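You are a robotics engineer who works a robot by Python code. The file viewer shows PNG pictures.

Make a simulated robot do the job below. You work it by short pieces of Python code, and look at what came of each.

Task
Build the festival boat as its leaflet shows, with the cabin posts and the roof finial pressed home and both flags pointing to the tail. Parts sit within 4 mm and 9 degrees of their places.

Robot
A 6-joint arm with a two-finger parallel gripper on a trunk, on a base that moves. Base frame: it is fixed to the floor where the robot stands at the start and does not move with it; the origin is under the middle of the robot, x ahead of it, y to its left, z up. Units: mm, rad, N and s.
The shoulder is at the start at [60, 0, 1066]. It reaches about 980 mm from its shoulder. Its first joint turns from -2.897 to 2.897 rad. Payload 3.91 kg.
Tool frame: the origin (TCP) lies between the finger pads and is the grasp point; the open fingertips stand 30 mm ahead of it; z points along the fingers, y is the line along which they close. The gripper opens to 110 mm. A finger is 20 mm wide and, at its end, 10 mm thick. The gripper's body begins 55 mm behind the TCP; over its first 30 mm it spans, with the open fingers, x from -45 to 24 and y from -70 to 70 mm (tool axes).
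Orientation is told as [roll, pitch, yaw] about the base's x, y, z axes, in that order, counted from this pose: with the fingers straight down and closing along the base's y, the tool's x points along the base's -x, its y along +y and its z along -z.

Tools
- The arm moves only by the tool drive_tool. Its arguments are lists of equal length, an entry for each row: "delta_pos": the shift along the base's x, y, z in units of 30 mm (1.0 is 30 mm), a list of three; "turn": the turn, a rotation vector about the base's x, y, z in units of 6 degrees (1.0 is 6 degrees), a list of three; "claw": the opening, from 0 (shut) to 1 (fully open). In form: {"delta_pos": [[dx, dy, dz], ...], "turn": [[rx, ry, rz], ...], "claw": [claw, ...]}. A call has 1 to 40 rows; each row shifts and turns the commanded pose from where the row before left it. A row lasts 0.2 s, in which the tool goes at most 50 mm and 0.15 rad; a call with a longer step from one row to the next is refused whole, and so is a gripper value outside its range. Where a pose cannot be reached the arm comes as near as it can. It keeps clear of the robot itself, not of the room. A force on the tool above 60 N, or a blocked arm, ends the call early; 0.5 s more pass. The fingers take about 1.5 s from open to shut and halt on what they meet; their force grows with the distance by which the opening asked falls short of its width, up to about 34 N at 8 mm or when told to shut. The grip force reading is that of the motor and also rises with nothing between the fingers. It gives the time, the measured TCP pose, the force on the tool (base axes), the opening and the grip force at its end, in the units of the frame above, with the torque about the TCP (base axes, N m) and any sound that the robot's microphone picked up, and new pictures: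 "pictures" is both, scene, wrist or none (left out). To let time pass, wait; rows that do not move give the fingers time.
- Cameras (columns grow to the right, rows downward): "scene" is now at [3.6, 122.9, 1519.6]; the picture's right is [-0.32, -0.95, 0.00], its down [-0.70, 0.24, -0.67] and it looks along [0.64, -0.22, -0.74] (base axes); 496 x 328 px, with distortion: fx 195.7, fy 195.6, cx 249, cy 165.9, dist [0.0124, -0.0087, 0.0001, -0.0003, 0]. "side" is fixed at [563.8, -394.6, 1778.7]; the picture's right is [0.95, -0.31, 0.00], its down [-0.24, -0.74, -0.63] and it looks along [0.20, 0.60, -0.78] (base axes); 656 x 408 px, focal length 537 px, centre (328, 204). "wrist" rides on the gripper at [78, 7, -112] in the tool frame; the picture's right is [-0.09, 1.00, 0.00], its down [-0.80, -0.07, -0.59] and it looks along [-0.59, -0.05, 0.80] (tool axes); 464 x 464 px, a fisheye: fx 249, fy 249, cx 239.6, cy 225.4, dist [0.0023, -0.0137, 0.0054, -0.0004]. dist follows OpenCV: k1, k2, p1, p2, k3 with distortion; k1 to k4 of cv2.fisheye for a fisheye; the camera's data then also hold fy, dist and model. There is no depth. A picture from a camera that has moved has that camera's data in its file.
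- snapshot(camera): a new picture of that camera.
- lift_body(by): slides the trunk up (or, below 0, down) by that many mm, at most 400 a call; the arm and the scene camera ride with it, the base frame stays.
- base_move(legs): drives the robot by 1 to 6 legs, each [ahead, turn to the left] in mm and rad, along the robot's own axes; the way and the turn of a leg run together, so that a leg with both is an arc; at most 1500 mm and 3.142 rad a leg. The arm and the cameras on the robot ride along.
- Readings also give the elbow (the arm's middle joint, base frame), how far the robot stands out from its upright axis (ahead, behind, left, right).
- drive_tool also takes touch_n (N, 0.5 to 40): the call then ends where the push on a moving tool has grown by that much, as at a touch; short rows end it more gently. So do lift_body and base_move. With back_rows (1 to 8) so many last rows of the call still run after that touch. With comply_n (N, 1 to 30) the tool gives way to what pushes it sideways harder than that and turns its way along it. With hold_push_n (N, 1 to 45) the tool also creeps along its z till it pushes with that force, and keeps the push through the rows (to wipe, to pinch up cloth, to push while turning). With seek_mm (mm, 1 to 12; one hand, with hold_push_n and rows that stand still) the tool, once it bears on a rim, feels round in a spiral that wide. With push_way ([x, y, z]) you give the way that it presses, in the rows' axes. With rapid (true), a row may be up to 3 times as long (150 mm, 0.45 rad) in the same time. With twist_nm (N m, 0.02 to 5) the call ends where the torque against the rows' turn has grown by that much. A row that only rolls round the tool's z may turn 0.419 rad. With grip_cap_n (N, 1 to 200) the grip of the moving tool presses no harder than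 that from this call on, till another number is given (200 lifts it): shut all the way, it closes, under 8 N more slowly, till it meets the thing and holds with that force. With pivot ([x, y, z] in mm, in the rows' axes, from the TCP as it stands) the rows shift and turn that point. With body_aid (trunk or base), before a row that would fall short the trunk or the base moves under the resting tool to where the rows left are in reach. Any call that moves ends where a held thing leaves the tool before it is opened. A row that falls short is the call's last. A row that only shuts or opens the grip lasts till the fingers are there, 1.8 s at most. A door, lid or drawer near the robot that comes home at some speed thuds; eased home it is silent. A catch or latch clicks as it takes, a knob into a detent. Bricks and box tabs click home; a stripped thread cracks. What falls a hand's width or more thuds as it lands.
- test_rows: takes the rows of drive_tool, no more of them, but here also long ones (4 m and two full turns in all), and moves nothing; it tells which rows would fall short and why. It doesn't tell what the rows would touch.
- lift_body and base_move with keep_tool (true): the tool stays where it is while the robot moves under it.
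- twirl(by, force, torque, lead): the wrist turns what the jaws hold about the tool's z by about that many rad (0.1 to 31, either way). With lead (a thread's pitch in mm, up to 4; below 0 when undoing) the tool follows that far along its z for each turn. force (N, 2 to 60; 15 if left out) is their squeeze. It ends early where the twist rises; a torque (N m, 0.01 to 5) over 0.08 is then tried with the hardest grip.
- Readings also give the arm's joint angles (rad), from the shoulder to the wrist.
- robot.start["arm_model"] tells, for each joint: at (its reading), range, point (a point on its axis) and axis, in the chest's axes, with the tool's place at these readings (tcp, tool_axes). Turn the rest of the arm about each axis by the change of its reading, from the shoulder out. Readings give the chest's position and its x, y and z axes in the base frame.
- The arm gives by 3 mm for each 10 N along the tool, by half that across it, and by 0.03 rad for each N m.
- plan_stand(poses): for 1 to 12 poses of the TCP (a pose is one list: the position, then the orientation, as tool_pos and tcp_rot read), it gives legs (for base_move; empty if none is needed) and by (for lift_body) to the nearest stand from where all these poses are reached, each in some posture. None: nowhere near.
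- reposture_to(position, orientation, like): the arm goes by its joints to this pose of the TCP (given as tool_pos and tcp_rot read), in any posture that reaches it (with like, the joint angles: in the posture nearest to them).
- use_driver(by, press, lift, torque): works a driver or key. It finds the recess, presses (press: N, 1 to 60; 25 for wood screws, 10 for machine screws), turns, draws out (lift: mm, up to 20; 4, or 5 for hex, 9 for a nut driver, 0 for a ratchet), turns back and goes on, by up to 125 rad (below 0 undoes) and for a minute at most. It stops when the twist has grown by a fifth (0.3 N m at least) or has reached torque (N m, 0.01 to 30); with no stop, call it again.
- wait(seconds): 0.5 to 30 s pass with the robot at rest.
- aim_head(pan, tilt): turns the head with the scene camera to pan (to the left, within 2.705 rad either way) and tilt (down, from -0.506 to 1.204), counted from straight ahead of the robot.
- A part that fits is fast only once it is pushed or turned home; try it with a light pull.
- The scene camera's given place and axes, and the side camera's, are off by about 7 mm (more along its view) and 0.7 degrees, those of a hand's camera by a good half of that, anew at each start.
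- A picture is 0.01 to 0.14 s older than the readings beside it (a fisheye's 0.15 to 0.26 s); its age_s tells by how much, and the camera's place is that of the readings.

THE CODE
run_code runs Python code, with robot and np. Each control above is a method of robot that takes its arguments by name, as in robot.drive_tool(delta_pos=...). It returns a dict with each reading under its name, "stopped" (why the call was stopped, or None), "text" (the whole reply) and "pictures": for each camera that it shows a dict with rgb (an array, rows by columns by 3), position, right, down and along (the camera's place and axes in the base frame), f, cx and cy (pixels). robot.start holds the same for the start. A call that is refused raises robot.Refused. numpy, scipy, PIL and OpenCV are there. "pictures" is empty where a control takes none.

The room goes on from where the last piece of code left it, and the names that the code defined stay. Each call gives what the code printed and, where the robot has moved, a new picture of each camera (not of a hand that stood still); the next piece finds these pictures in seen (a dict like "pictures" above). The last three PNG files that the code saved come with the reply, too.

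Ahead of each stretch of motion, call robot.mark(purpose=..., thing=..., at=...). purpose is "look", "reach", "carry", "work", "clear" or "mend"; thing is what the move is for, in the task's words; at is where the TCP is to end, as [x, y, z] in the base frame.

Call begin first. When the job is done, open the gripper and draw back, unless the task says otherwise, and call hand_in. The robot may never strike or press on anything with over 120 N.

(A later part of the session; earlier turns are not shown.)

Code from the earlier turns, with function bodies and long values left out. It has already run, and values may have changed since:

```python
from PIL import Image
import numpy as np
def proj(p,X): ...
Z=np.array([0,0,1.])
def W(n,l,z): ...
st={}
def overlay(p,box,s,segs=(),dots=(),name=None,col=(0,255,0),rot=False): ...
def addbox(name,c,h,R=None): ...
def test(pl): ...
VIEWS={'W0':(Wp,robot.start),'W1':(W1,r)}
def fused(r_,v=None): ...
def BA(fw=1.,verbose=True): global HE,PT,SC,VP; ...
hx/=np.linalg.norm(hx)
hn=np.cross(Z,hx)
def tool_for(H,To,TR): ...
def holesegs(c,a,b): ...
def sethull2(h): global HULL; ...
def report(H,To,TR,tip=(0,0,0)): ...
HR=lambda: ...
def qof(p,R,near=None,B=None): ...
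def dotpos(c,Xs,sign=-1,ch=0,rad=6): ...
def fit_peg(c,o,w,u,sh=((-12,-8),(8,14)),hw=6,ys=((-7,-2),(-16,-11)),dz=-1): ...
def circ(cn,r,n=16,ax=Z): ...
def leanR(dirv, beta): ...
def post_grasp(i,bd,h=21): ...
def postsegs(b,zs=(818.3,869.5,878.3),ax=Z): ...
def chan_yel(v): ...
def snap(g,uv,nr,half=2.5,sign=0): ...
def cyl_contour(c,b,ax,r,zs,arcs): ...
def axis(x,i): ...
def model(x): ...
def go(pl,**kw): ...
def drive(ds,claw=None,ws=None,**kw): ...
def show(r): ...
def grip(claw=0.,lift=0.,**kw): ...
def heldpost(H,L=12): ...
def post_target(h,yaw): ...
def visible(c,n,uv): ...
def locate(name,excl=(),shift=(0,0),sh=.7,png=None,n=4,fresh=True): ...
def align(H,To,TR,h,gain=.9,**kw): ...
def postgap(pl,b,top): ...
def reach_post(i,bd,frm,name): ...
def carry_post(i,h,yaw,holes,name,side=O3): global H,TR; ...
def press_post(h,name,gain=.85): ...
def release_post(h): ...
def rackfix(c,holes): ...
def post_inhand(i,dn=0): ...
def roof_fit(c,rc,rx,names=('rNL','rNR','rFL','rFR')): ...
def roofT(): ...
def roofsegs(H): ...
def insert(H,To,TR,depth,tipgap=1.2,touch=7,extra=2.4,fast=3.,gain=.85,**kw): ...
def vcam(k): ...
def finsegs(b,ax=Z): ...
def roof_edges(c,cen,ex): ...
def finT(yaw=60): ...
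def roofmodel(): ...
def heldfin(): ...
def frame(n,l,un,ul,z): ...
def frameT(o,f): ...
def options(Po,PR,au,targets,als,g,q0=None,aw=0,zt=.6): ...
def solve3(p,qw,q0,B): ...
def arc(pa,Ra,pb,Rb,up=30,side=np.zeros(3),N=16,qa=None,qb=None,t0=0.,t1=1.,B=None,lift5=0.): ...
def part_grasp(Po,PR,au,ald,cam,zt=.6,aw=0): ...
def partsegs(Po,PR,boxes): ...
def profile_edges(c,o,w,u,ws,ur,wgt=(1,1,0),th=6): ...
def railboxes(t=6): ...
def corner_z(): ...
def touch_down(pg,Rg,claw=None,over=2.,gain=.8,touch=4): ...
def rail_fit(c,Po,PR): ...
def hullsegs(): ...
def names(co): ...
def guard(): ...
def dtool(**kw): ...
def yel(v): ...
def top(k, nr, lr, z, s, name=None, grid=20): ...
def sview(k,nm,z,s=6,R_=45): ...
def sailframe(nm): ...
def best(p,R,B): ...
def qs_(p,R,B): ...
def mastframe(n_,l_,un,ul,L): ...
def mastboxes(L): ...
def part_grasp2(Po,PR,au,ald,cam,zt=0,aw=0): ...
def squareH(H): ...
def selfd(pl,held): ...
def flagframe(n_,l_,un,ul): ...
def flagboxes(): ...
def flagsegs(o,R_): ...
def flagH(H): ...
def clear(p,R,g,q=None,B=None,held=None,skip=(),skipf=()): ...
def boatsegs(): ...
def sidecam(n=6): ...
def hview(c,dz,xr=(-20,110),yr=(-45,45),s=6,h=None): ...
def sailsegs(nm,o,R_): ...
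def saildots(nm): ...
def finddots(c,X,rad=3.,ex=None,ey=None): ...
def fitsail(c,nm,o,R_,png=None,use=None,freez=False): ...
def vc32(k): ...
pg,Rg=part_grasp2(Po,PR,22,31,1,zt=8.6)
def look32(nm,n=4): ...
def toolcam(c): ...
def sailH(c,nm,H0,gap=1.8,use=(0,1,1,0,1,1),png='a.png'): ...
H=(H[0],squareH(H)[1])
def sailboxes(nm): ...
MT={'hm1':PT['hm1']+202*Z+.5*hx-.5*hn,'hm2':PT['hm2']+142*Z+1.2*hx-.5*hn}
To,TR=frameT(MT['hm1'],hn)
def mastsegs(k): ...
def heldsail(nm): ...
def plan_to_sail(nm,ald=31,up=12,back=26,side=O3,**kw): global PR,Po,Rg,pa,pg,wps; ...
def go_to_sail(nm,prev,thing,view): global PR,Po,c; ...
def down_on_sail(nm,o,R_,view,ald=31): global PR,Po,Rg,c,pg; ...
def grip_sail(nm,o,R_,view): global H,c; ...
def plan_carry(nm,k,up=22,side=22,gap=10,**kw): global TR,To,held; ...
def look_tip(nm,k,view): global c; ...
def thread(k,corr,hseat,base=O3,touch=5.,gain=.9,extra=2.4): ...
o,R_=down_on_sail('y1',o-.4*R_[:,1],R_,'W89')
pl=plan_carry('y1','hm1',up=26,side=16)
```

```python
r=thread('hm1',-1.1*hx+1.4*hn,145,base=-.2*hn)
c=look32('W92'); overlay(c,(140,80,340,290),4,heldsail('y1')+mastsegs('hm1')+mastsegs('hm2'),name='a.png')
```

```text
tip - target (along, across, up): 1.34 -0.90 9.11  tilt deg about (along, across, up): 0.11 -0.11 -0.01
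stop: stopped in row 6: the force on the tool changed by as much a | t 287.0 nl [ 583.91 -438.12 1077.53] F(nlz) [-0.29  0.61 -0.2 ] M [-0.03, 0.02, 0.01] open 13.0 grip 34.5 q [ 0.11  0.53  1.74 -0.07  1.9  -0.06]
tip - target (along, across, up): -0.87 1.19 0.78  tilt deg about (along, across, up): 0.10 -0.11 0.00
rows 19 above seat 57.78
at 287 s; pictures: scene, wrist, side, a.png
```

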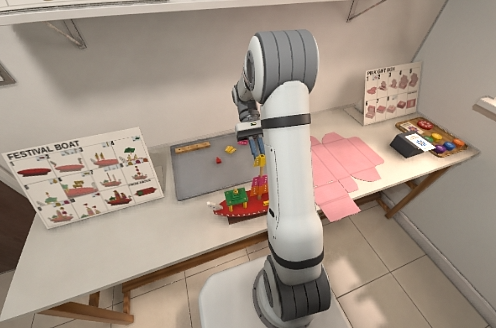

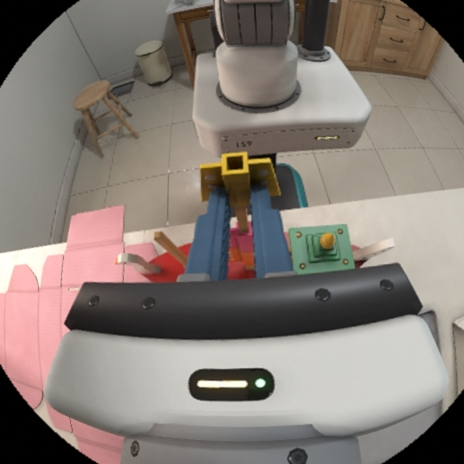

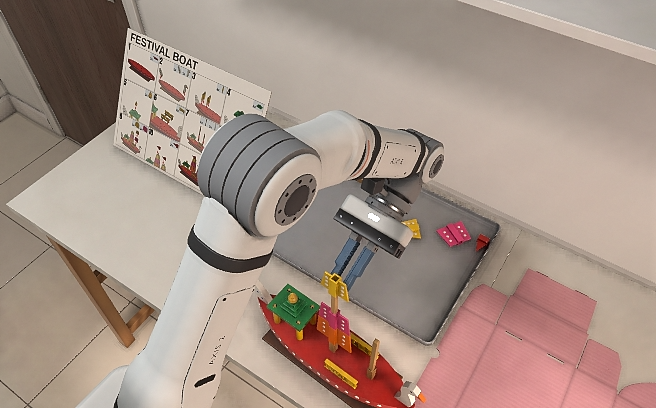

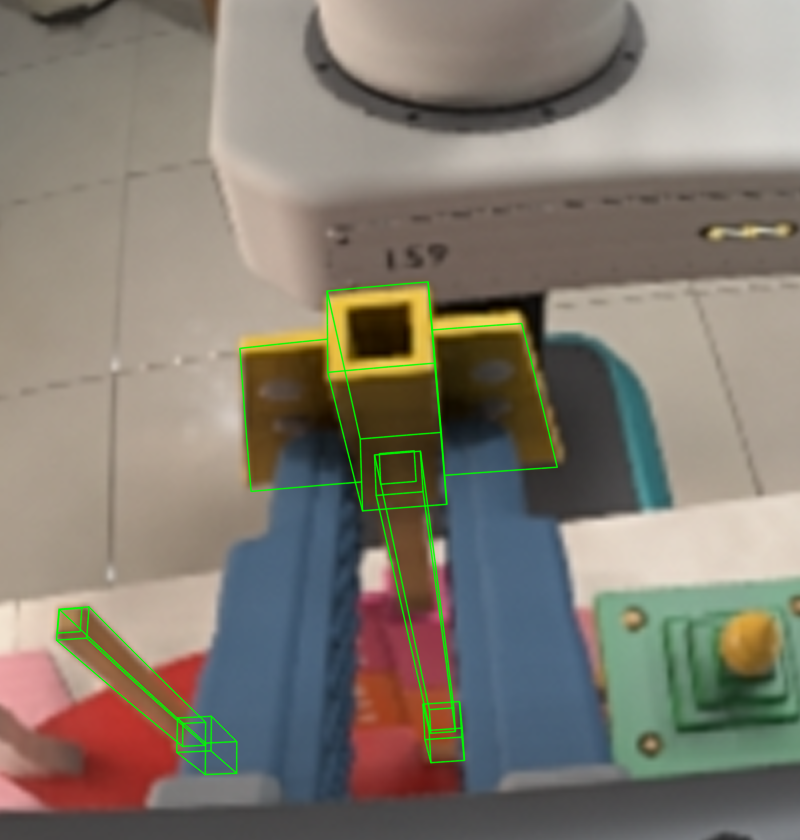

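```python
ims=[]
for k in('W91','W92'):
    v=vcam(k); pp,RR=fused(VIEWS[k][1],VIEWS[k][0])
    ax=PT['hm1']+(MT['hm1']-PT['hm1'])*145/202
    segs=sailsegs('y1',pp+RR@H[0],RR@H[1])+mastsegs('hm1')[:12]+holesegs(ax,6.75,6.75)+holesegs(MT['hm1'],3,3)
    ims.append(np.hstack([overlay(v,(215,190,270,260),9,segs),overlay(v,(215,190,270,260),9)]))
Image.fromarray(np.vstack(ims)).save('a.png')
sd=sidecam(12); q=proj(sd,MT['hm1'])[0].astype(int); box=(q[0]-22,q[1]-30,q[0]+22,q[1]+25)
Image.fromarray(np.hstack([overlay(sd,box,12,heldsail('y1')+mastsegs('hm1')),overlay(sd,box,12)])).save('b.png')
for k in('W91','W92'):
    v=vc32(k)
    print(k,'mast edges at -22',profile_edges(v,MT['hm1']-22*Z+4*hn,Z,hx,[-3,0,3],(-9,9),wgt=(0,1,1),th=15))
    print(k,'pink front edge',profile_edges(v,PT['hm1']+145*Z+.35*hx+.35*hn,hx,hn,[-2,0,2],(-2,14),wgt=(1,0,0),th=4))
```

```text
W91 mast edges at -22 [(-5.95, -36), (-4.25, 101), (-3.05, -147), (4.1, 163)]
W91 pink front edge [(-1.15, -6), (-0.35, -6), (3.7, 13), (4.45, 11), (5.4, 7), (6.75, 9), (7.15, 9)]
W92 mast edges at -22 [(-8.2, -53), (-6.75, 98), (-5.55, -22), (-4.65, -29), (-3.25, -86), (4.0, 72), (8.45, -54)]
W92 pink front edge [(0.2, -9), (0.95, -8), (4.65, 17), (5.8, 10), (6.8, 11)]
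at 287 s; pictures: a.png, b.png
```

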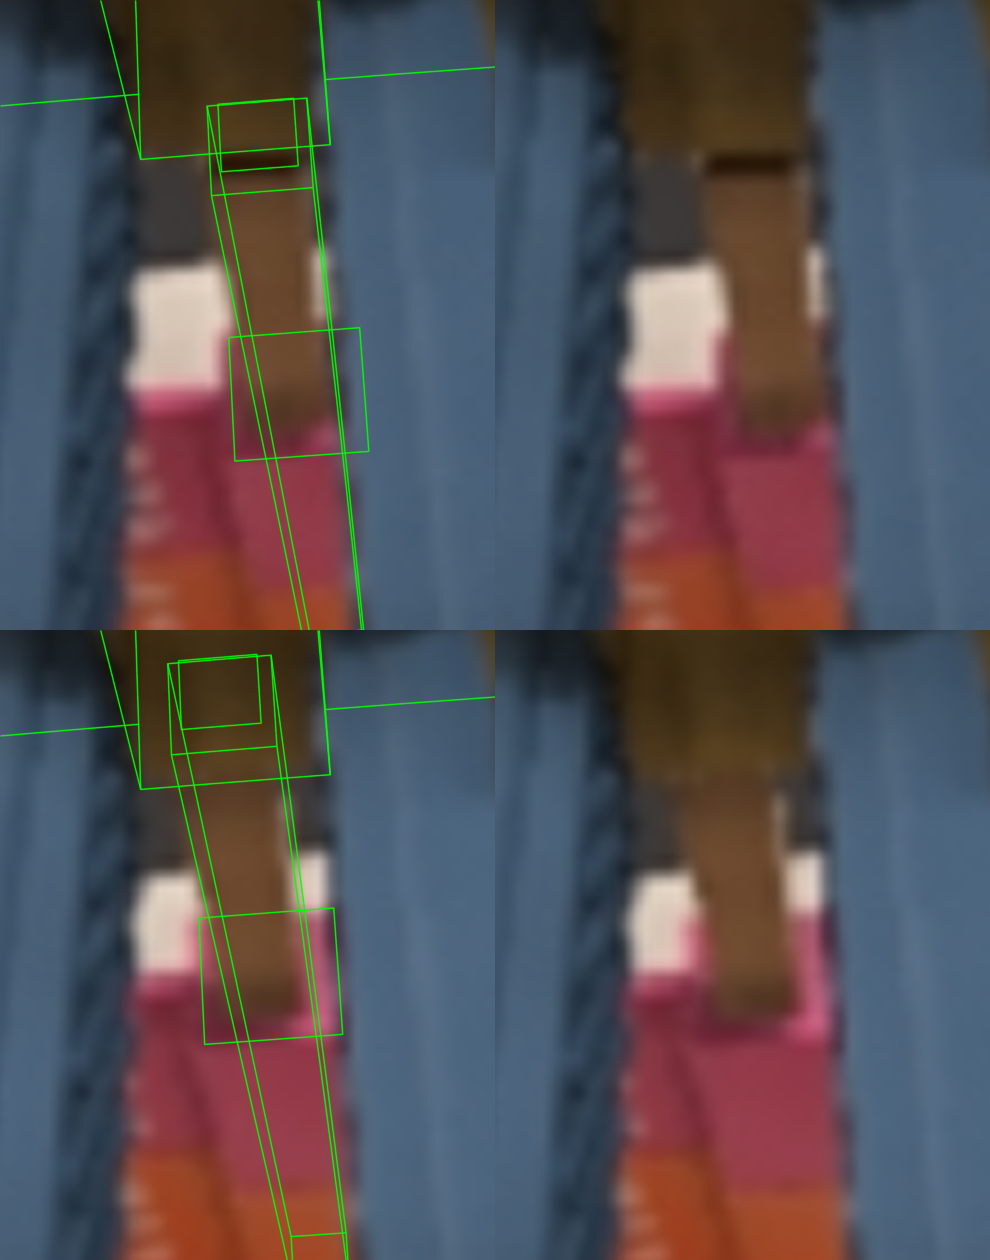

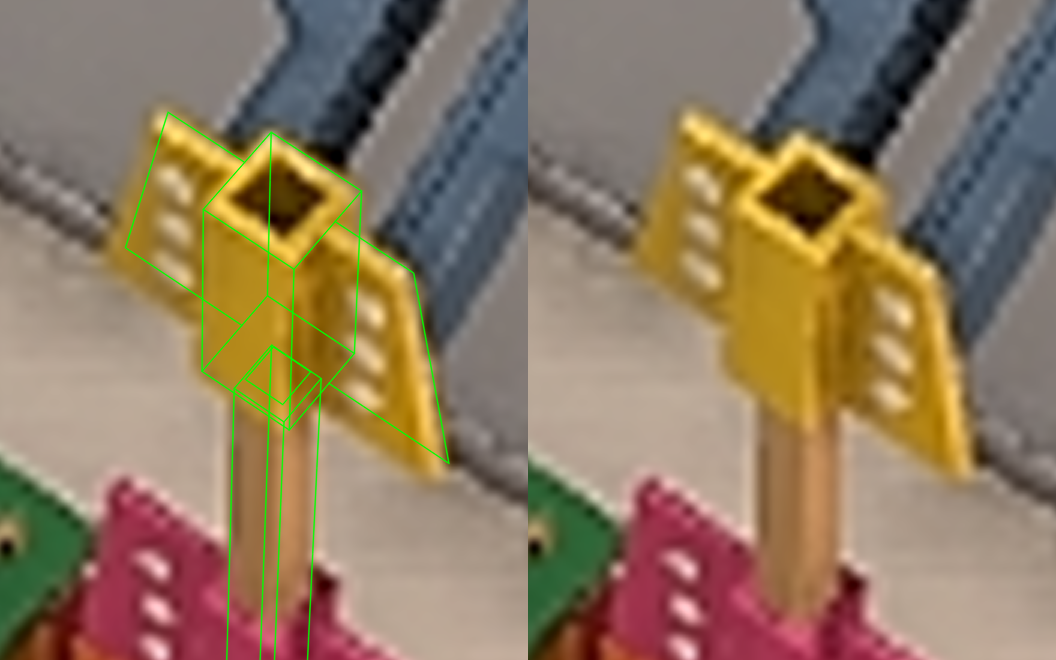

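```python
L=57+.78
ds=[1.0*hx-.8*hn+.5*Z]+[-1.2*Z]*4+[-(L+.5-4.8-3)/5*Z]*5+[-1.2*Z]+[-.84*Z]*5
r=drive(ds,touch_n=5.,pictures='wrist'); print('above seat',report(H,To,TR)[2]+57)
c=look32('W93'); overlay(c,(140,80,340,290),4,heldsail('y1')+mastsegs('hm1')+mastsegs('hm2'),name='a.png')
```

```text
stop:  | t 291.4 nl [ 583.42 -439.65 1019.09] F(nlz) [-0.14 -0.02  5.2 ] M [-0.07, 0.06, 0.04] open 13.0 grip 34.0 q [ 0.12  0.62  1.78 -0.07  1.78 -0.05]
tip - target (along, across, up): 0.70 0.72 -57.57  tilt deg about (along, across, up): -0.06 -0.15 -0.01
above seat -0.56634928242147
at 291 s; pictures: scene, wrist, side, a.png
```

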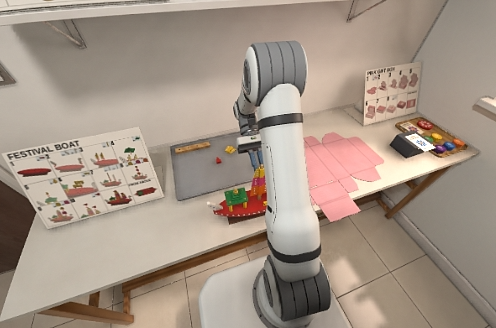

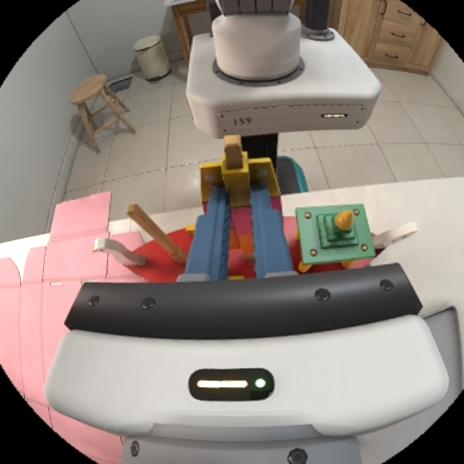

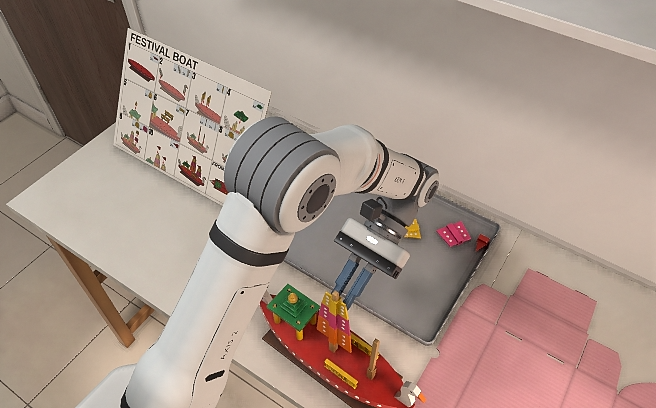

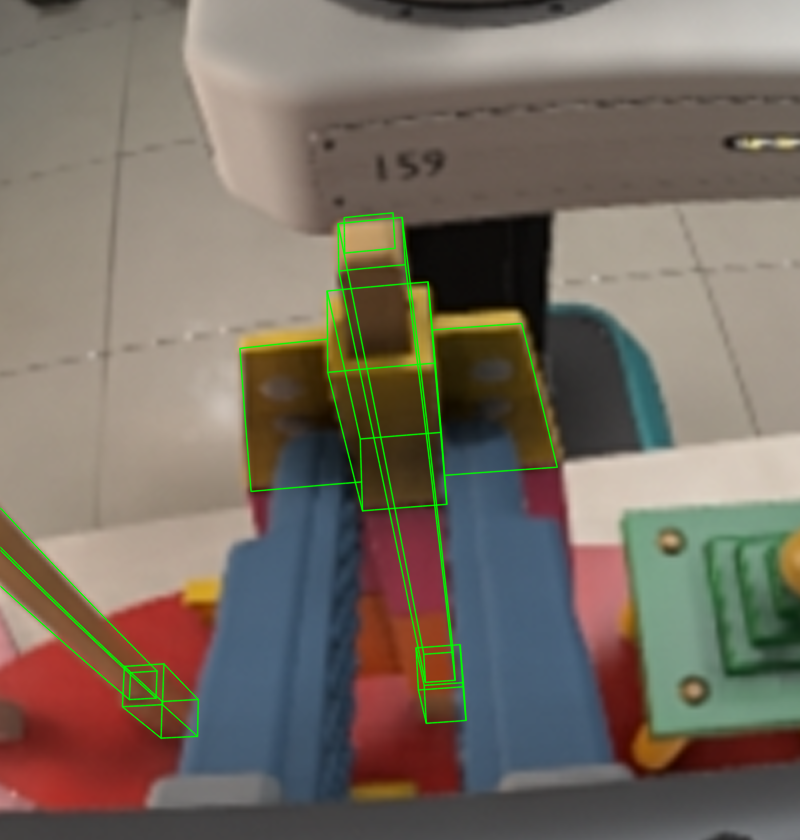

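```python
addbox('s_y1',PT['hm1']+165*Z,(26,2,20),np.c_[hx,hn,Z])
rows=[]
for k in('W64','W58','W66'):
    rows.append(np.hstack([top(k,(915,985),(-590,-520),z_,7,grid=10) for z_ in(812.5,817.8)]))
Image.fromarray(np.vstack(rows)).save('a.png')
addbox('flag2',W(950,-555,811.3),(22,12,7))
pl=plan_to_sail('p2',up=10); test(pl); print(pl['qs'][::3]); print([x for x in clear(pg,Rg,23,qof(pg,Rg),st['B']) if x[2] not in('p2','table')][:5])
```

```text
rows 20 joint margin 0.16 min|q5| 0.92 q end [ 0.3   1.08  1.1   0.67  0.92 -1.72] clear [(8.6, ('fing', 'mast1'), 1), (9.1, ('fing', 's_y1'), 1), (13.0, ('fing', 'p2'), 20), (18.2, ('fing', 's_p1'), 1)]
[(8.6, ('fing', 'mast1'), 1), (9.1, ('fing', 's_y1'), 1), (13.0, ('fing', 'p2'), 20), (18.2, ('fing', 's_p1'), 1), (27.3, ('fing', 'table'), 20), (36.0, ('fing', 'flag2'), 20), (47.0, ('fing', 'y2'), 17), (53.2, ('fing', 'rimF'), 20)]
every row is in reach
[[ 0.12  0.62  1.77 -0.07  1.78 -0.05]
 [ 0.12  0.72  1.56 -0.06  1.85 -0.06]
 [ 0.17  0.76  1.44  0.06  1.7  -0.33]
 [ 0.22  0.8   1.36  0.19  1.53 -0.63]
 [ 0.26  0.87  1.29  0.34  1.35 -0.96]
 [ 0.29  0.96  1.21  0.5   1.14 -1.33]
 [ 0.3   1.06  1.13  0.64  0.96 -1.64]]
[(24.8, 'fing', 'flag2'), (47.6, 'fing', 'rimF'), (49.8, 'fing', 'rimR'), (50.0, 'fing', 'y2'), (55.5, 'body', 'wall')]
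at 291 s; pictures: scene, wrist, side, a.png
```

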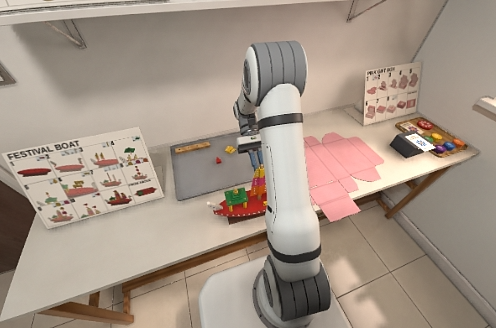

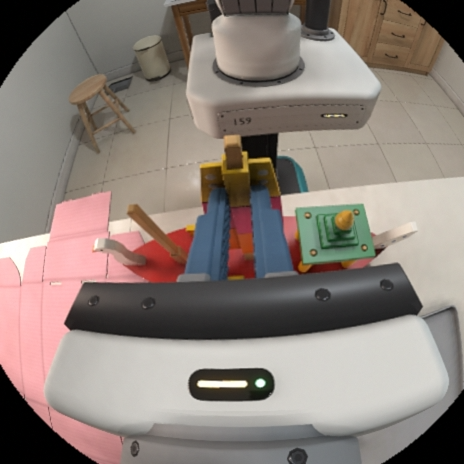

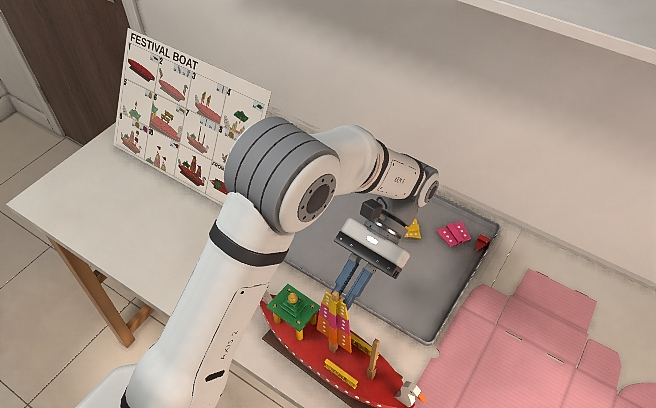

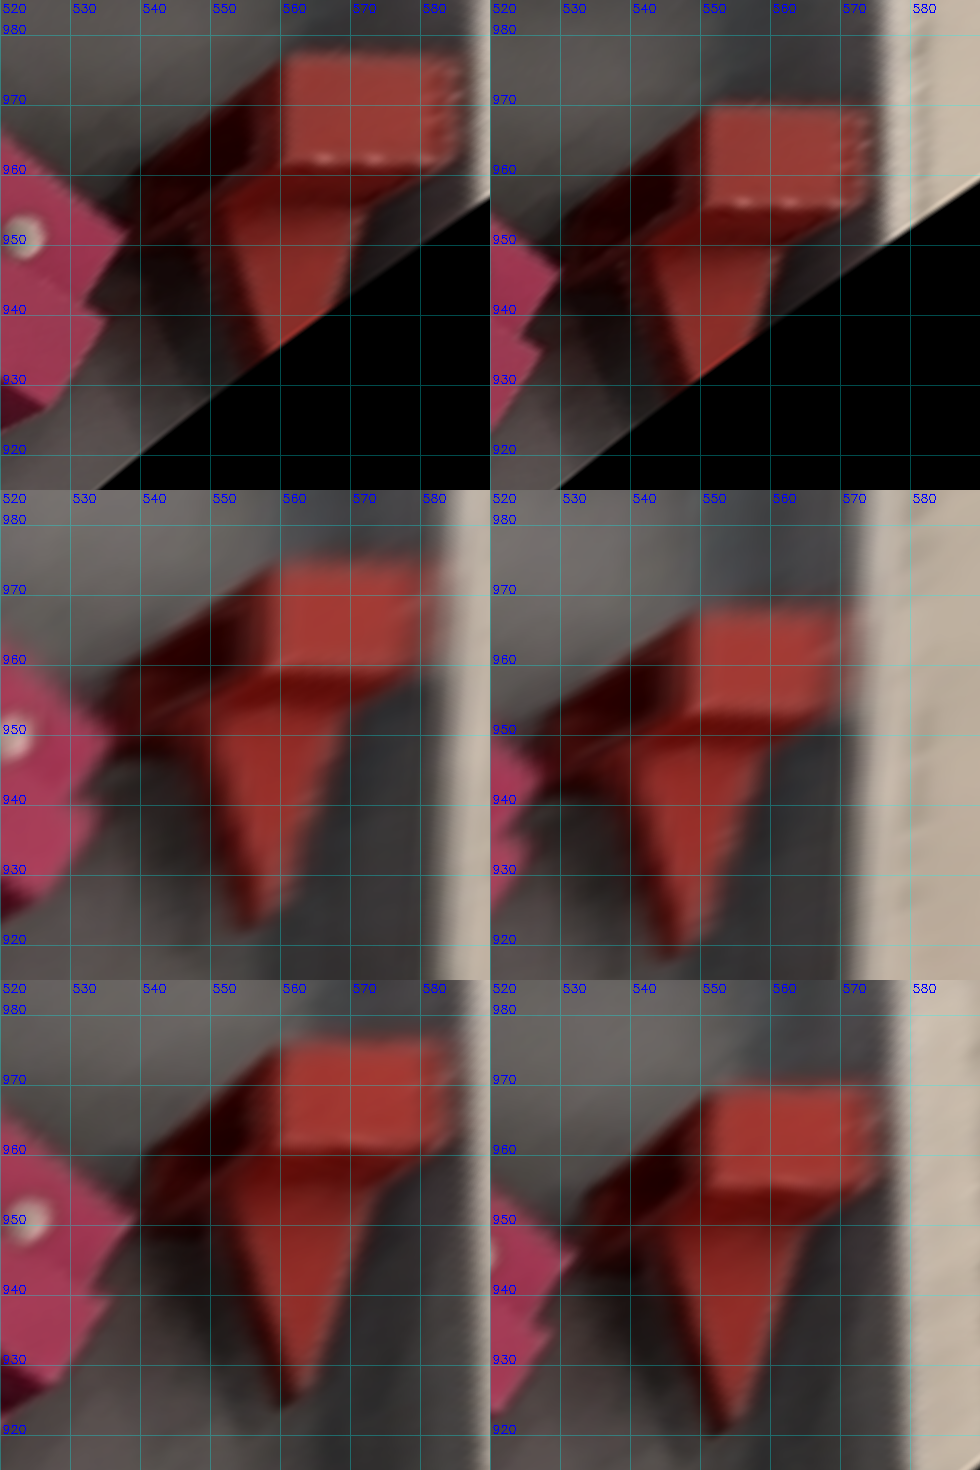

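```python
F2=flagframe(962.3,-550.2,0,-1)
addbox('flag2',W(947,-561.5,811.3),(23,11.5,7))
o,R_=go_to_sail('p2','yellow sail','pink sail','W94')
```

```text
stop:  | t 292.6 nl [ 583.94 -439.41 1019.  ] F(nlz) [-0.82  0.9  -0.1 ] M [-0.01, -0.02, 0.02] open 22.5 grip 0.1 q [ 0.12  0.62  1.78 -0.07  1.78 -0.05]
    mean force: [-0.33, -0.35, 0.42]
stop:  | t 297.2 nl [ 940.92 -502.5   861.13] F(nlz) [-0.99 -1.26  0.6 ] M [-0.03, -0.02, -0.01] open 22.5 grip 0.0 q [ 0.29  1.09  1.1   0.67  0.93 -1.72]
   off target nlz [ 0.15  1.23 -0.54] deg 0.34
p2 dw 0.73 du -0.11 rot 0.33 deg df 0.00 n [1 1 1 1 1 1] res [0.23 0.13 0.19 0.15 0.22 0.14]
p2 dw 0.74 du 0.17 rot 0.32 deg df 0.24 n [1 1 1 1 1 1] res [0.17 0.06 0.23 0.21 0.18 0.08]
at 297 s; pictures: scene, wrist, side, a.png
```

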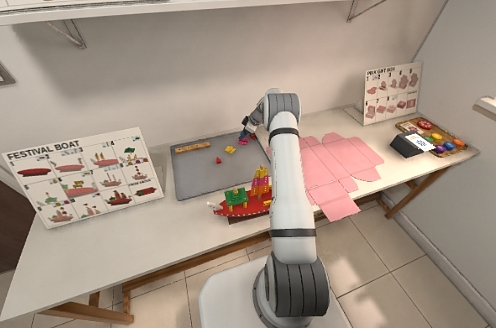

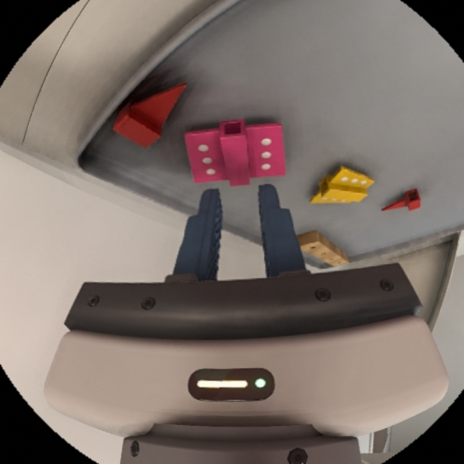

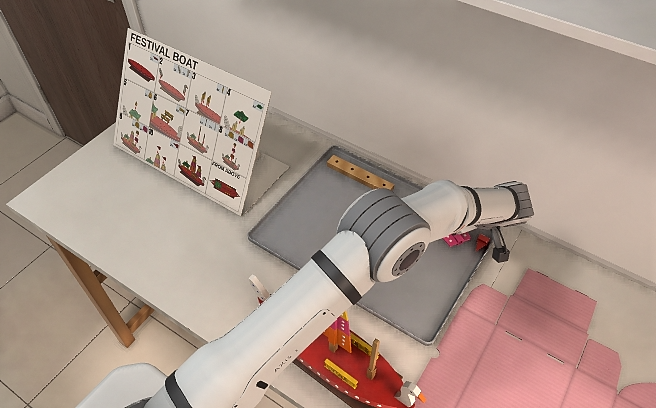

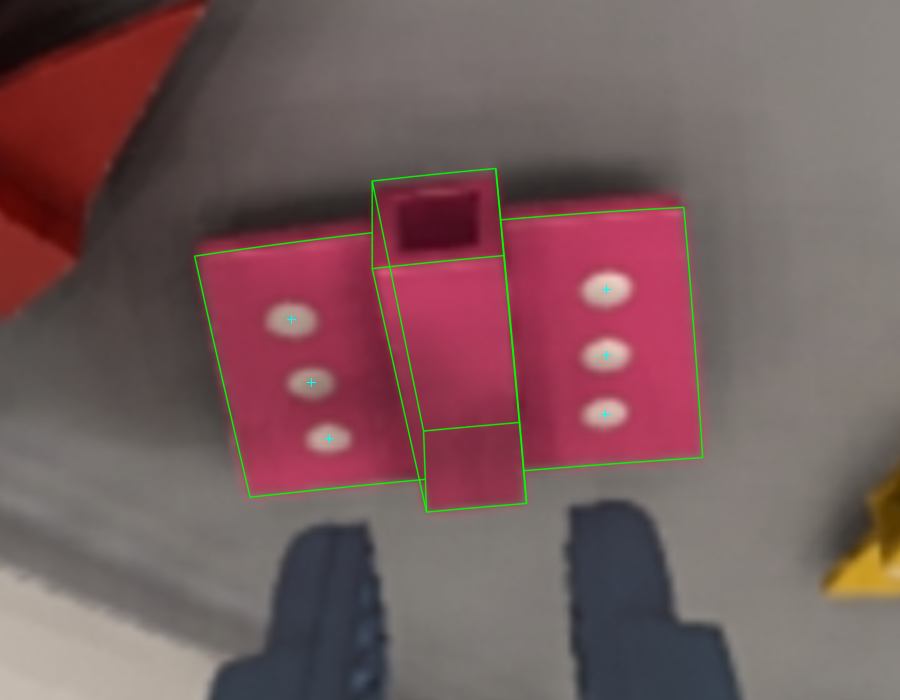

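```python
Image.fromarray(np.hstack([top(c,(915,985),(-590,-520),z_,7,grid=10) for z_ in(812.5,817.8)])).save('b.png')
print([x for x in clear(pg,Rg,23,qof(pg,Rg),st['B']) if x[1]=='upper'][:2])
o,R_=down_on_sail('p2',o,R_,'W95')
```

```text
[(75.5, 'upper', 'mast1'), (89.9, 'upper', 's_y1')]
stop: stopped in row 10: the force on the tool changed by as much  | t 299.7 nl [ 939.34 -505.57  843.31] F(nlz) [-0.12 -0.16  0.6 ] M [0.02, -0.02, -0.01] open 22.5 grip 0.0 q [ 0.3   1.11  1.11  0.69  0.9  -1.75]
   vs plan [-1.   -2.25 -0.06] corner z 812.41
p2 dw -0.82 du 3.15 rot 0.08 deg df 0.00 n [0 1 1 0 1 1] res [0.32 0.26 0.38 0.23]
at 300 s; pictures: scene, wrist, side, b.png, a.png
```

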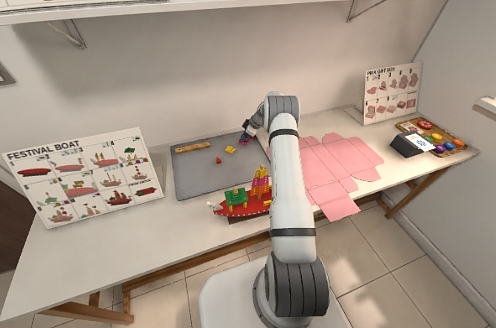

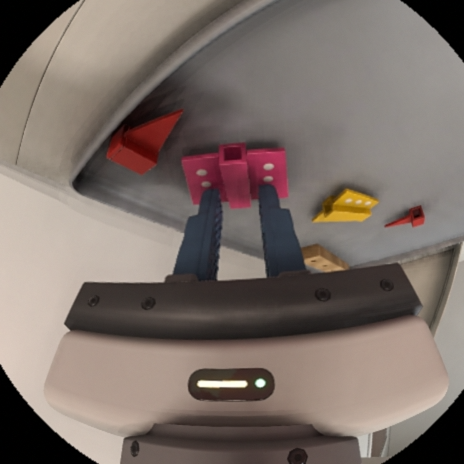

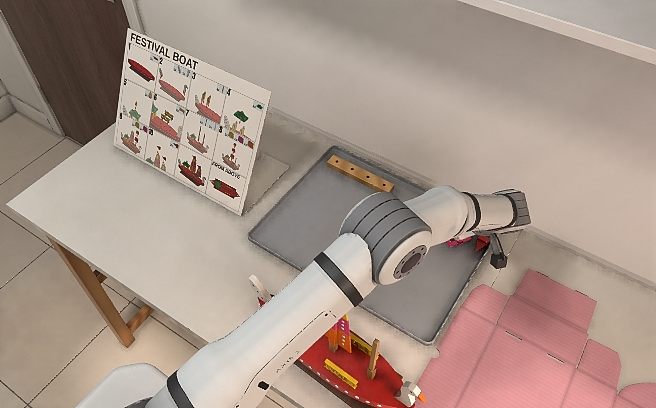

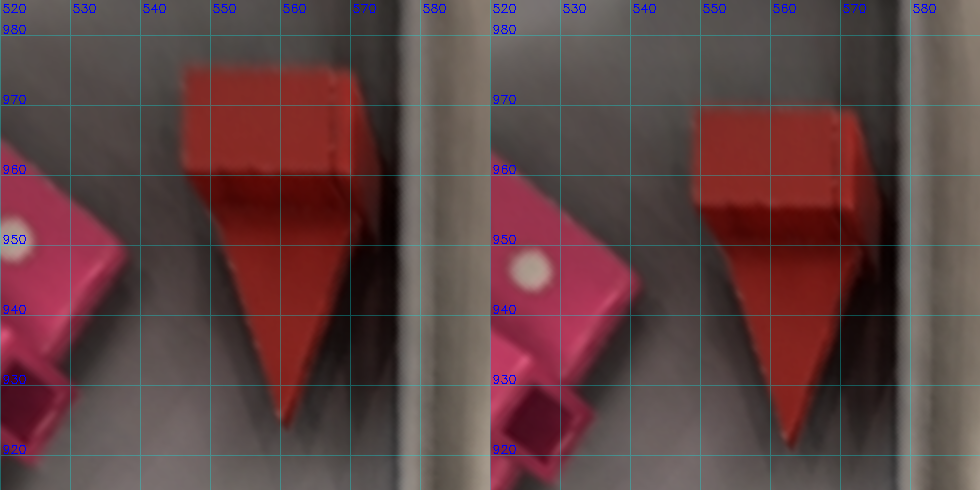

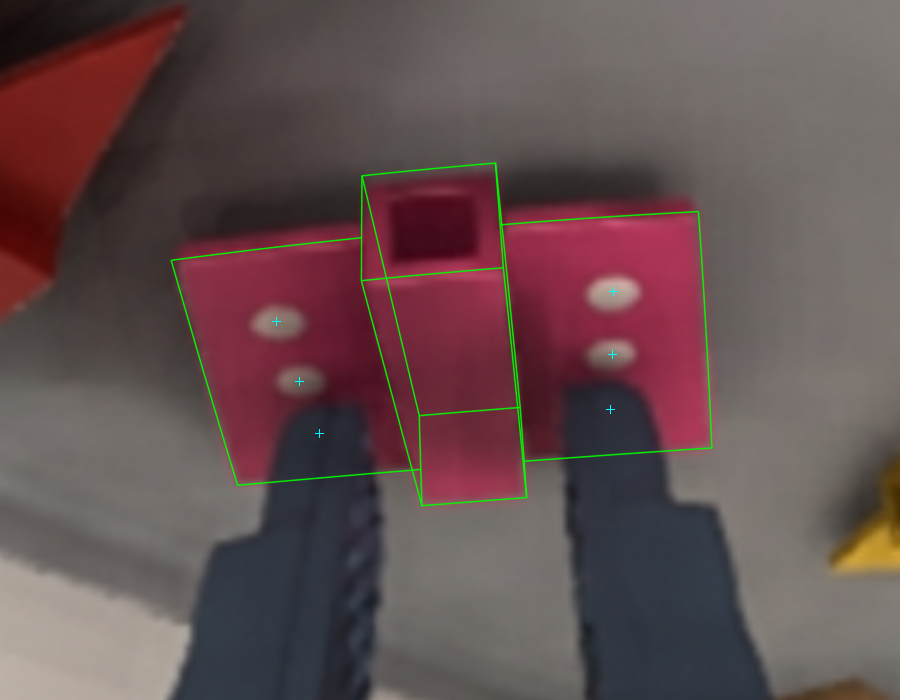

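```python
F2=flagframe(962.5,-549.2,0,-1)
grip_sail('p2',o,R_,'W96')
pl=plan_carry('p2','hm2',up=30,side=10); print(pl['qs'][::3])
assert pl['clear'][0][0]>4 and pl['margin']>.03
robot.mark(purpose='carry',thing='pink sail',at=tool_for(H,PT['hm2']+35*Z,TR)[0].tolist())
r=go(pl); look_tip('p2','hm2','W97')
```

```text
stop:  | t 300.7 nl [ 939.59 -505.61  843.81] F(nlz) [-0.69 -0.22  0.6 ] M [-0.02, 0.03, -0.02] open 12.6 grip 33.5 q [ 0.3   1.11  1.11  0.69  0.9  -1.75]
p2 dw -0.15 du -1.04 rot -0.52 deg df 0.00 n [0 1 1 0 1 1] res [0.46 0.2  0.3  0.21]
p2 dw -0.12 du -0.22 rot -0.54 deg df 0.59 n [0 1 1 0 1 1] res [0.25 0.21 0.18 0.09]
apex u 20.20
rows 19 joint margin 0.18 min|q5| 0.91 q end [ 0.27  0.62  1.74 -0.2   1.8  -0.16] clear [(7.4, ('held', 'flag2'), 1), (8.9, ('held', 'table'), 1), (10.0, ('held', 'mast2'), 19), (15.2, ('fing', 'mast2'), 19)]
[(7.4, ('held', 'flag2'), 1), (8.9, ('held', 'table'), 1), (10.0, ('held', 'mast2'), 19), (15.2, ('fing', 'mast2'), 19), (18.0, ('fing', 'table'), 1), (20.4, ('held', 's_p1'), 19), (25.7, ('held', 's_y1'), 19), (27.3, ('held', 'rimR'), 1)] 190.0
[[ 0.3   1.11  1.1   0.69  0.91 -1.75]
 [ 0.31  1.    1.16  0.59  1.01 -1.58]
 [ 0.31  0.84  1.28  0.38  1.24 -1.19]
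 [ 0.3   0.74  1.38  0.19  1.43 -0.86]
 [ 0.29  0.68  1.48  0.03  1.61 -0.56]
 [ 0.27  0.65  1.59 -0.12  1.76 -0.31]
 [ 0.26  0.63  1.71 -0.2   1.81 -0.17]]
stop:  | t 304.9 nl [ 576.23 -521.26 1029.1 ] F(nlz) [-0.1  0.2 -0.1] M [0.02, -0.04, 0.01] open 12.6 grip 34.3 q [ 0.26  0.62  1.74 -0.2   1.8  -0.16]
   off target nlz [-0.66  1.05  0.36] deg 0.14
tip - target (along, across, up): -0.85 -0.67 10.16  tilt deg about (along, across, up): 0.08 0.04 0.11
p2 dw 0.17 du -0.26 rot -0.34 deg df 0.00 n [0 1 1 0 1 1] res [1.28 0.62 1.05 0.72]
at 305 s; pictures: scene, wrist, side, a.png, b.png
```

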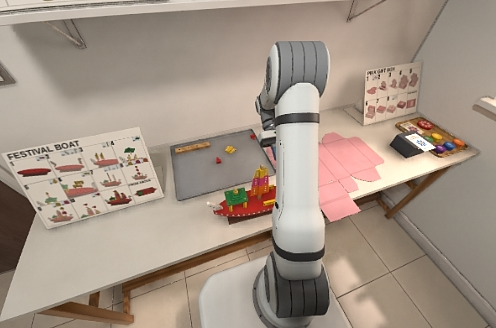

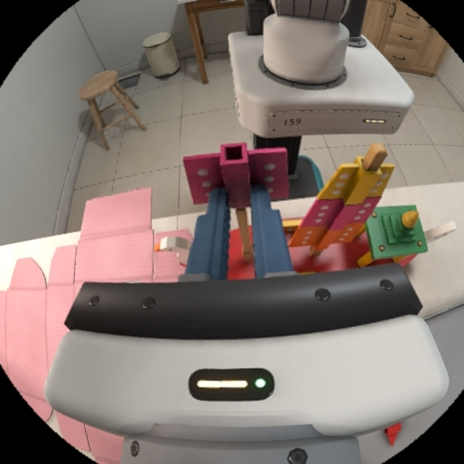

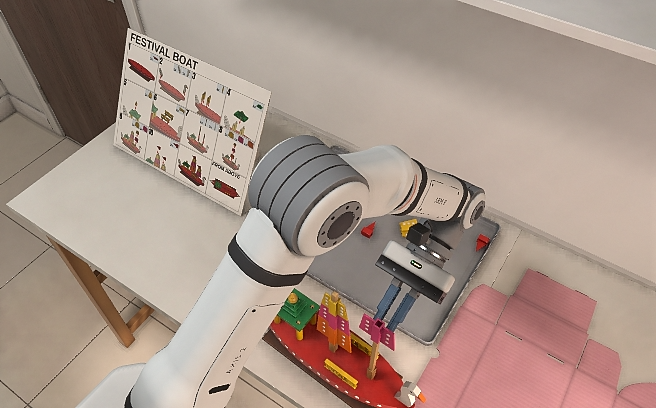

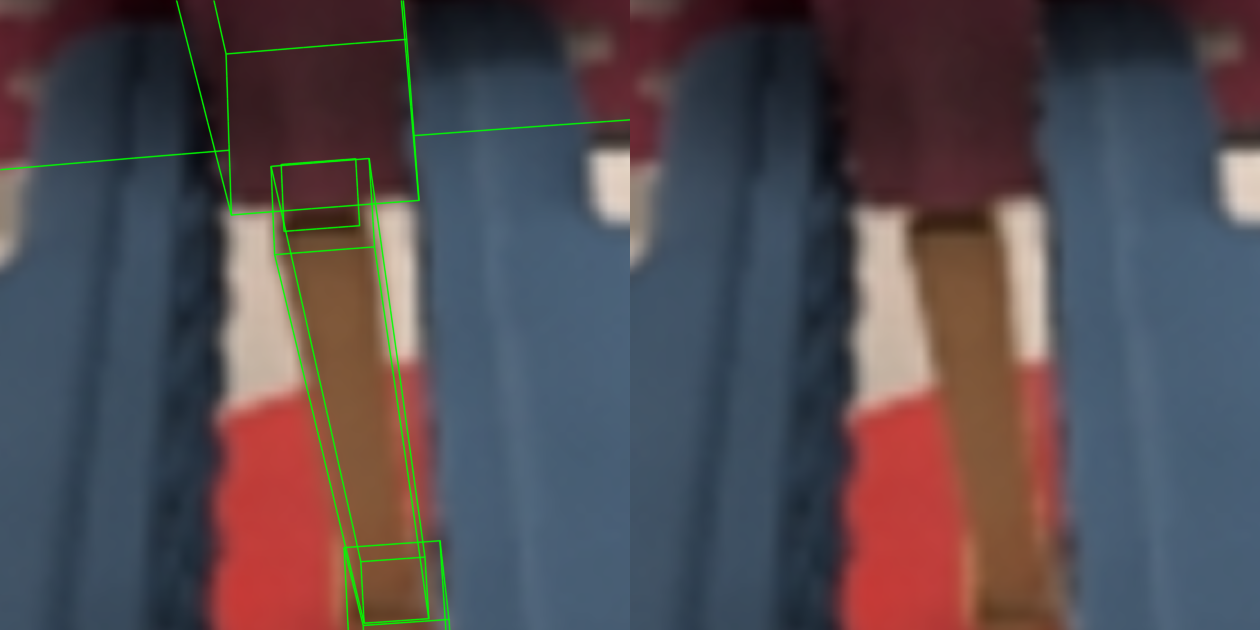

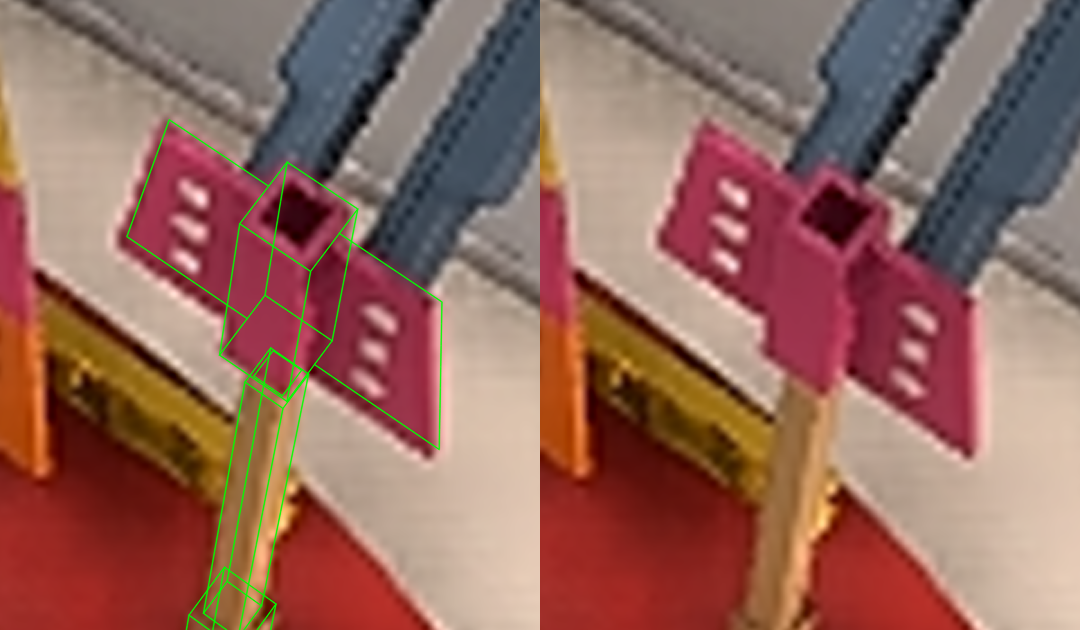

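```python
r=thread('hm2',.55*hx+.45*hn,35,base=-.3*hx,gain=1.)
c=look32('W98'); overlay(c,(140,80,340,290),4,heldsail('p2')+mastsegs('hm1')+mastsegs('hm2'),name='a.png')
```

```text
tip - target (along, across, up): -0.85 -0.67 10.16  tilt deg about (along, across, up): 0.08 0.04 0.11
stop: stopped in row 24: the force on the tool changed by as much  | t 312.1 nl [ 577.31 -522.26  912.32] F(nlz) [-0.12 -0.16  1.7 ] M [-0.03, 0.06, 0.01] open 12.6 grip 34.1 q [ 0.27  0.83  1.74 -0.2   1.59 -0.12]
tip - target (along, across, up): -0.05 0.40 -106.41  tilt deg about (along, across, up): -0.02 0.07 0.09
rows 24 above seat 0.59
at 312 s; pictures: scene, wrist, side, a.png
```

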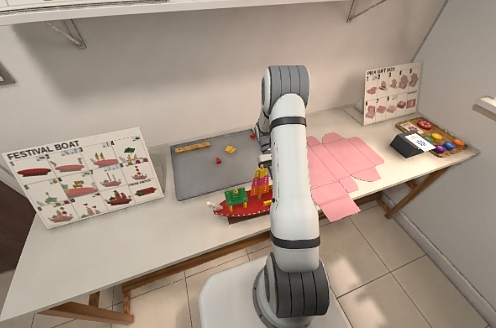

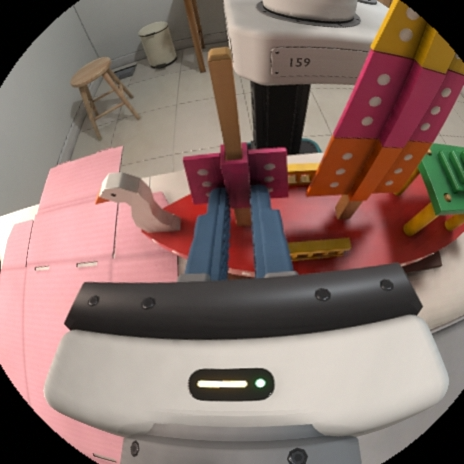

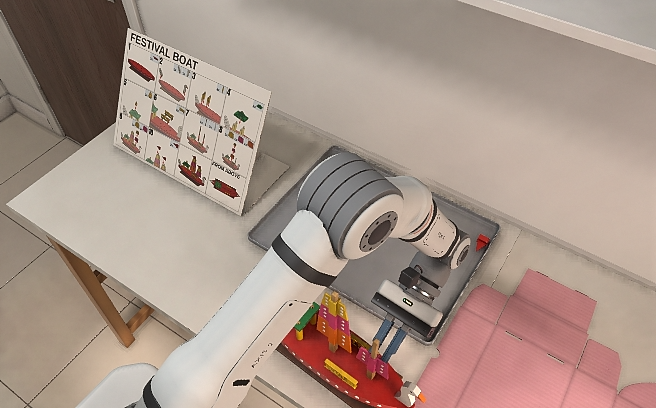

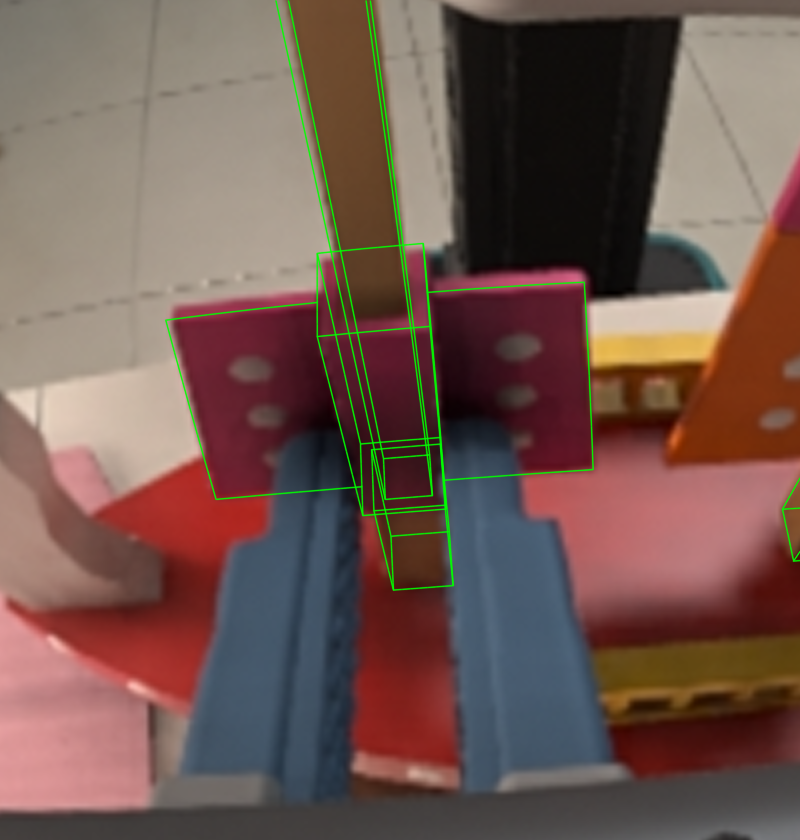

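```python
addbox('s_p2',PT['hm2']+60*Z,(32.5,2,25),np.c_[hx,hn,Z])
pl=plan_to_sail('y2',up=28); test(pl); print(pl['qs'][::3]); print([x for x in clear(pg,Rg,23,qof(pg,Rg),st['B']) if x[2] not in('y2','table')][:5])
o,R_=go_to_sail('y2','pink sail','yellow sail','W99')
```

```text
rows 20 joint margin 0.35 min|q5| 0.57 q end [-0.1   0.88  1.54 -0.89  0.57  1.68] clear [(7.6, ('fing', 's_p2'), 1), (7.7, ('fing', 'mast2'), 1), (13.0, ('fing', 'y2'), 20), (23.6, ('fing', 'rail2'), 1)]
[(7.6, ('fing', 's_p2'), 1), (7.7, ('fing', 'mast2'), 1), (13.0, ('fing', 'y2'), 20), (23.6, ('fing', 'rail2'), 1), (25.0, ('fing', 's_or'), 1), (27.3, ('fing', 'table'), 20), (58.2, ('fing', 'hull'), 3), (63.2, ('fing', 'flag1'), 18)]
every row is in reach
[[ 0.27  0.83  1.74 -0.19  1.59 -0.12]
 [ 0.21  0.85  1.58 -0.19  1.66 -0.12]
 [ 0.1   0.8   1.57 -0.3   1.49  0.16]
 [ 0.02  0.77  1.58 -0.42  1.29  0.48]
 [-0.05  0.77  1.6  -0.57  1.07  0.85]
 [-0.09  0.8   1.59 -0.72  0.83  1.25]
 [-0.1   0.86  1.55 -0.86  0.62  1.6 ]]
[(55.4, 'fing', 'flag1'), (61.2, 'body', 'flag1'), (77.1, 'body', 'rack'), (80.6, 'fing', 'rack'), (86.7, 'neck', 'flag1')]
stop:  | t 313.1 nl [ 577.67 -521.91  911.89] F(nlz) [ 0.01 -0.64 -0.1 ] M [0.0, 0.02, -0.04] open 22.8 grip 0.1 q [ 0.27  0.83  1.74 -0.2   1.59 -0.12]
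    mean force: [-0.18, -0.14, 0.69]
stop:  | t 317.7 nl [ 893.78 -409.87  860.35] F(nlz) [ 0.58 -0.07 -0.5 ] M [0.0, -0.01, -0.02] open 22.8 grip 0.0 q [-0.1   0.88  1.54 -0.89  0.57  1.68]
   off target nlz [-0.55  0.23 -1.32] deg 0.16
y2 dw 0.37 du -0.48 rot -0.63 deg df 0.00 n [1 1 1 1 1 1] res [0.27 0.18 0.36 0.32 0.26 0.22]
y2 dw 0.45 du 0.76 rot -0.58 deg df 0.99 n [1 1 1 1 1 1] res [0.18 0.06 0.13 0.11 0.03 0.12]
at 318 s; pictures: scene, wrist, side, a.png
```

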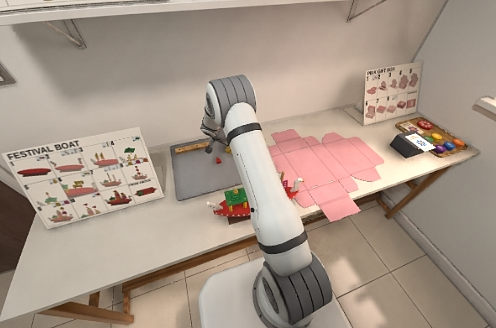

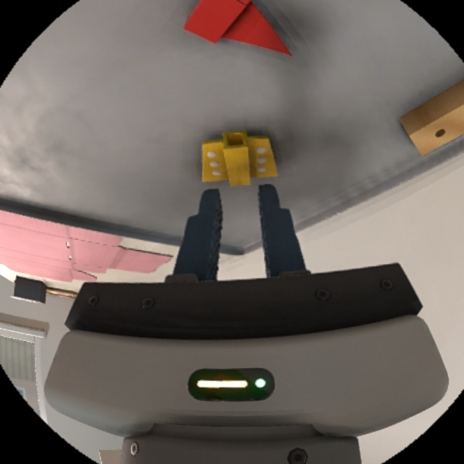

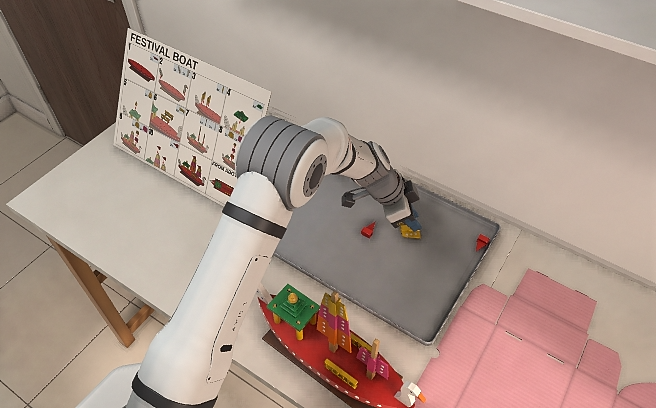

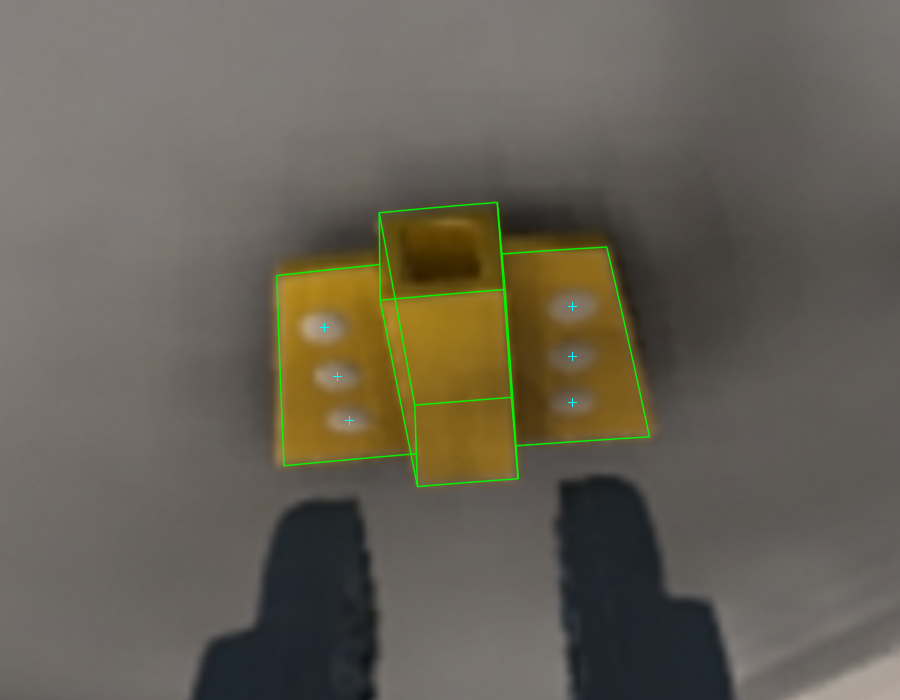

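```python
o,R_=down_on_sail('y2',o+.4*R_[:,1],R_,'W100')
Image.fromarray(np.hstack([top(c,(815,885),(-375,-305),z_,7,grid=10) for z_ in(812.5,817.8)])).save('b.png')
```

```text
stop: stopped in row 10: the force on the tool changed by as much  | t 320.4 nl [ 894.93 -409.49  842.75] F(nlz) [-0.07  0.56  1.2 ] M [-0.01, -0.03, 0.0] open 22.8 grip 0.0 q [-0.1   0.92  1.53 -0.92  0.56  1.72]
   vs plan [ 0.06  0.26 -0.61] corner z 811.87
y2 dw -0.49 du 0.34 rot -0.96 deg df 0.00 n [0 1 1 0 1 1] res [0.09 0.61 0.33 0.41]
at 320 s; pictures: scene, wrist, side, a.png, b.png
```

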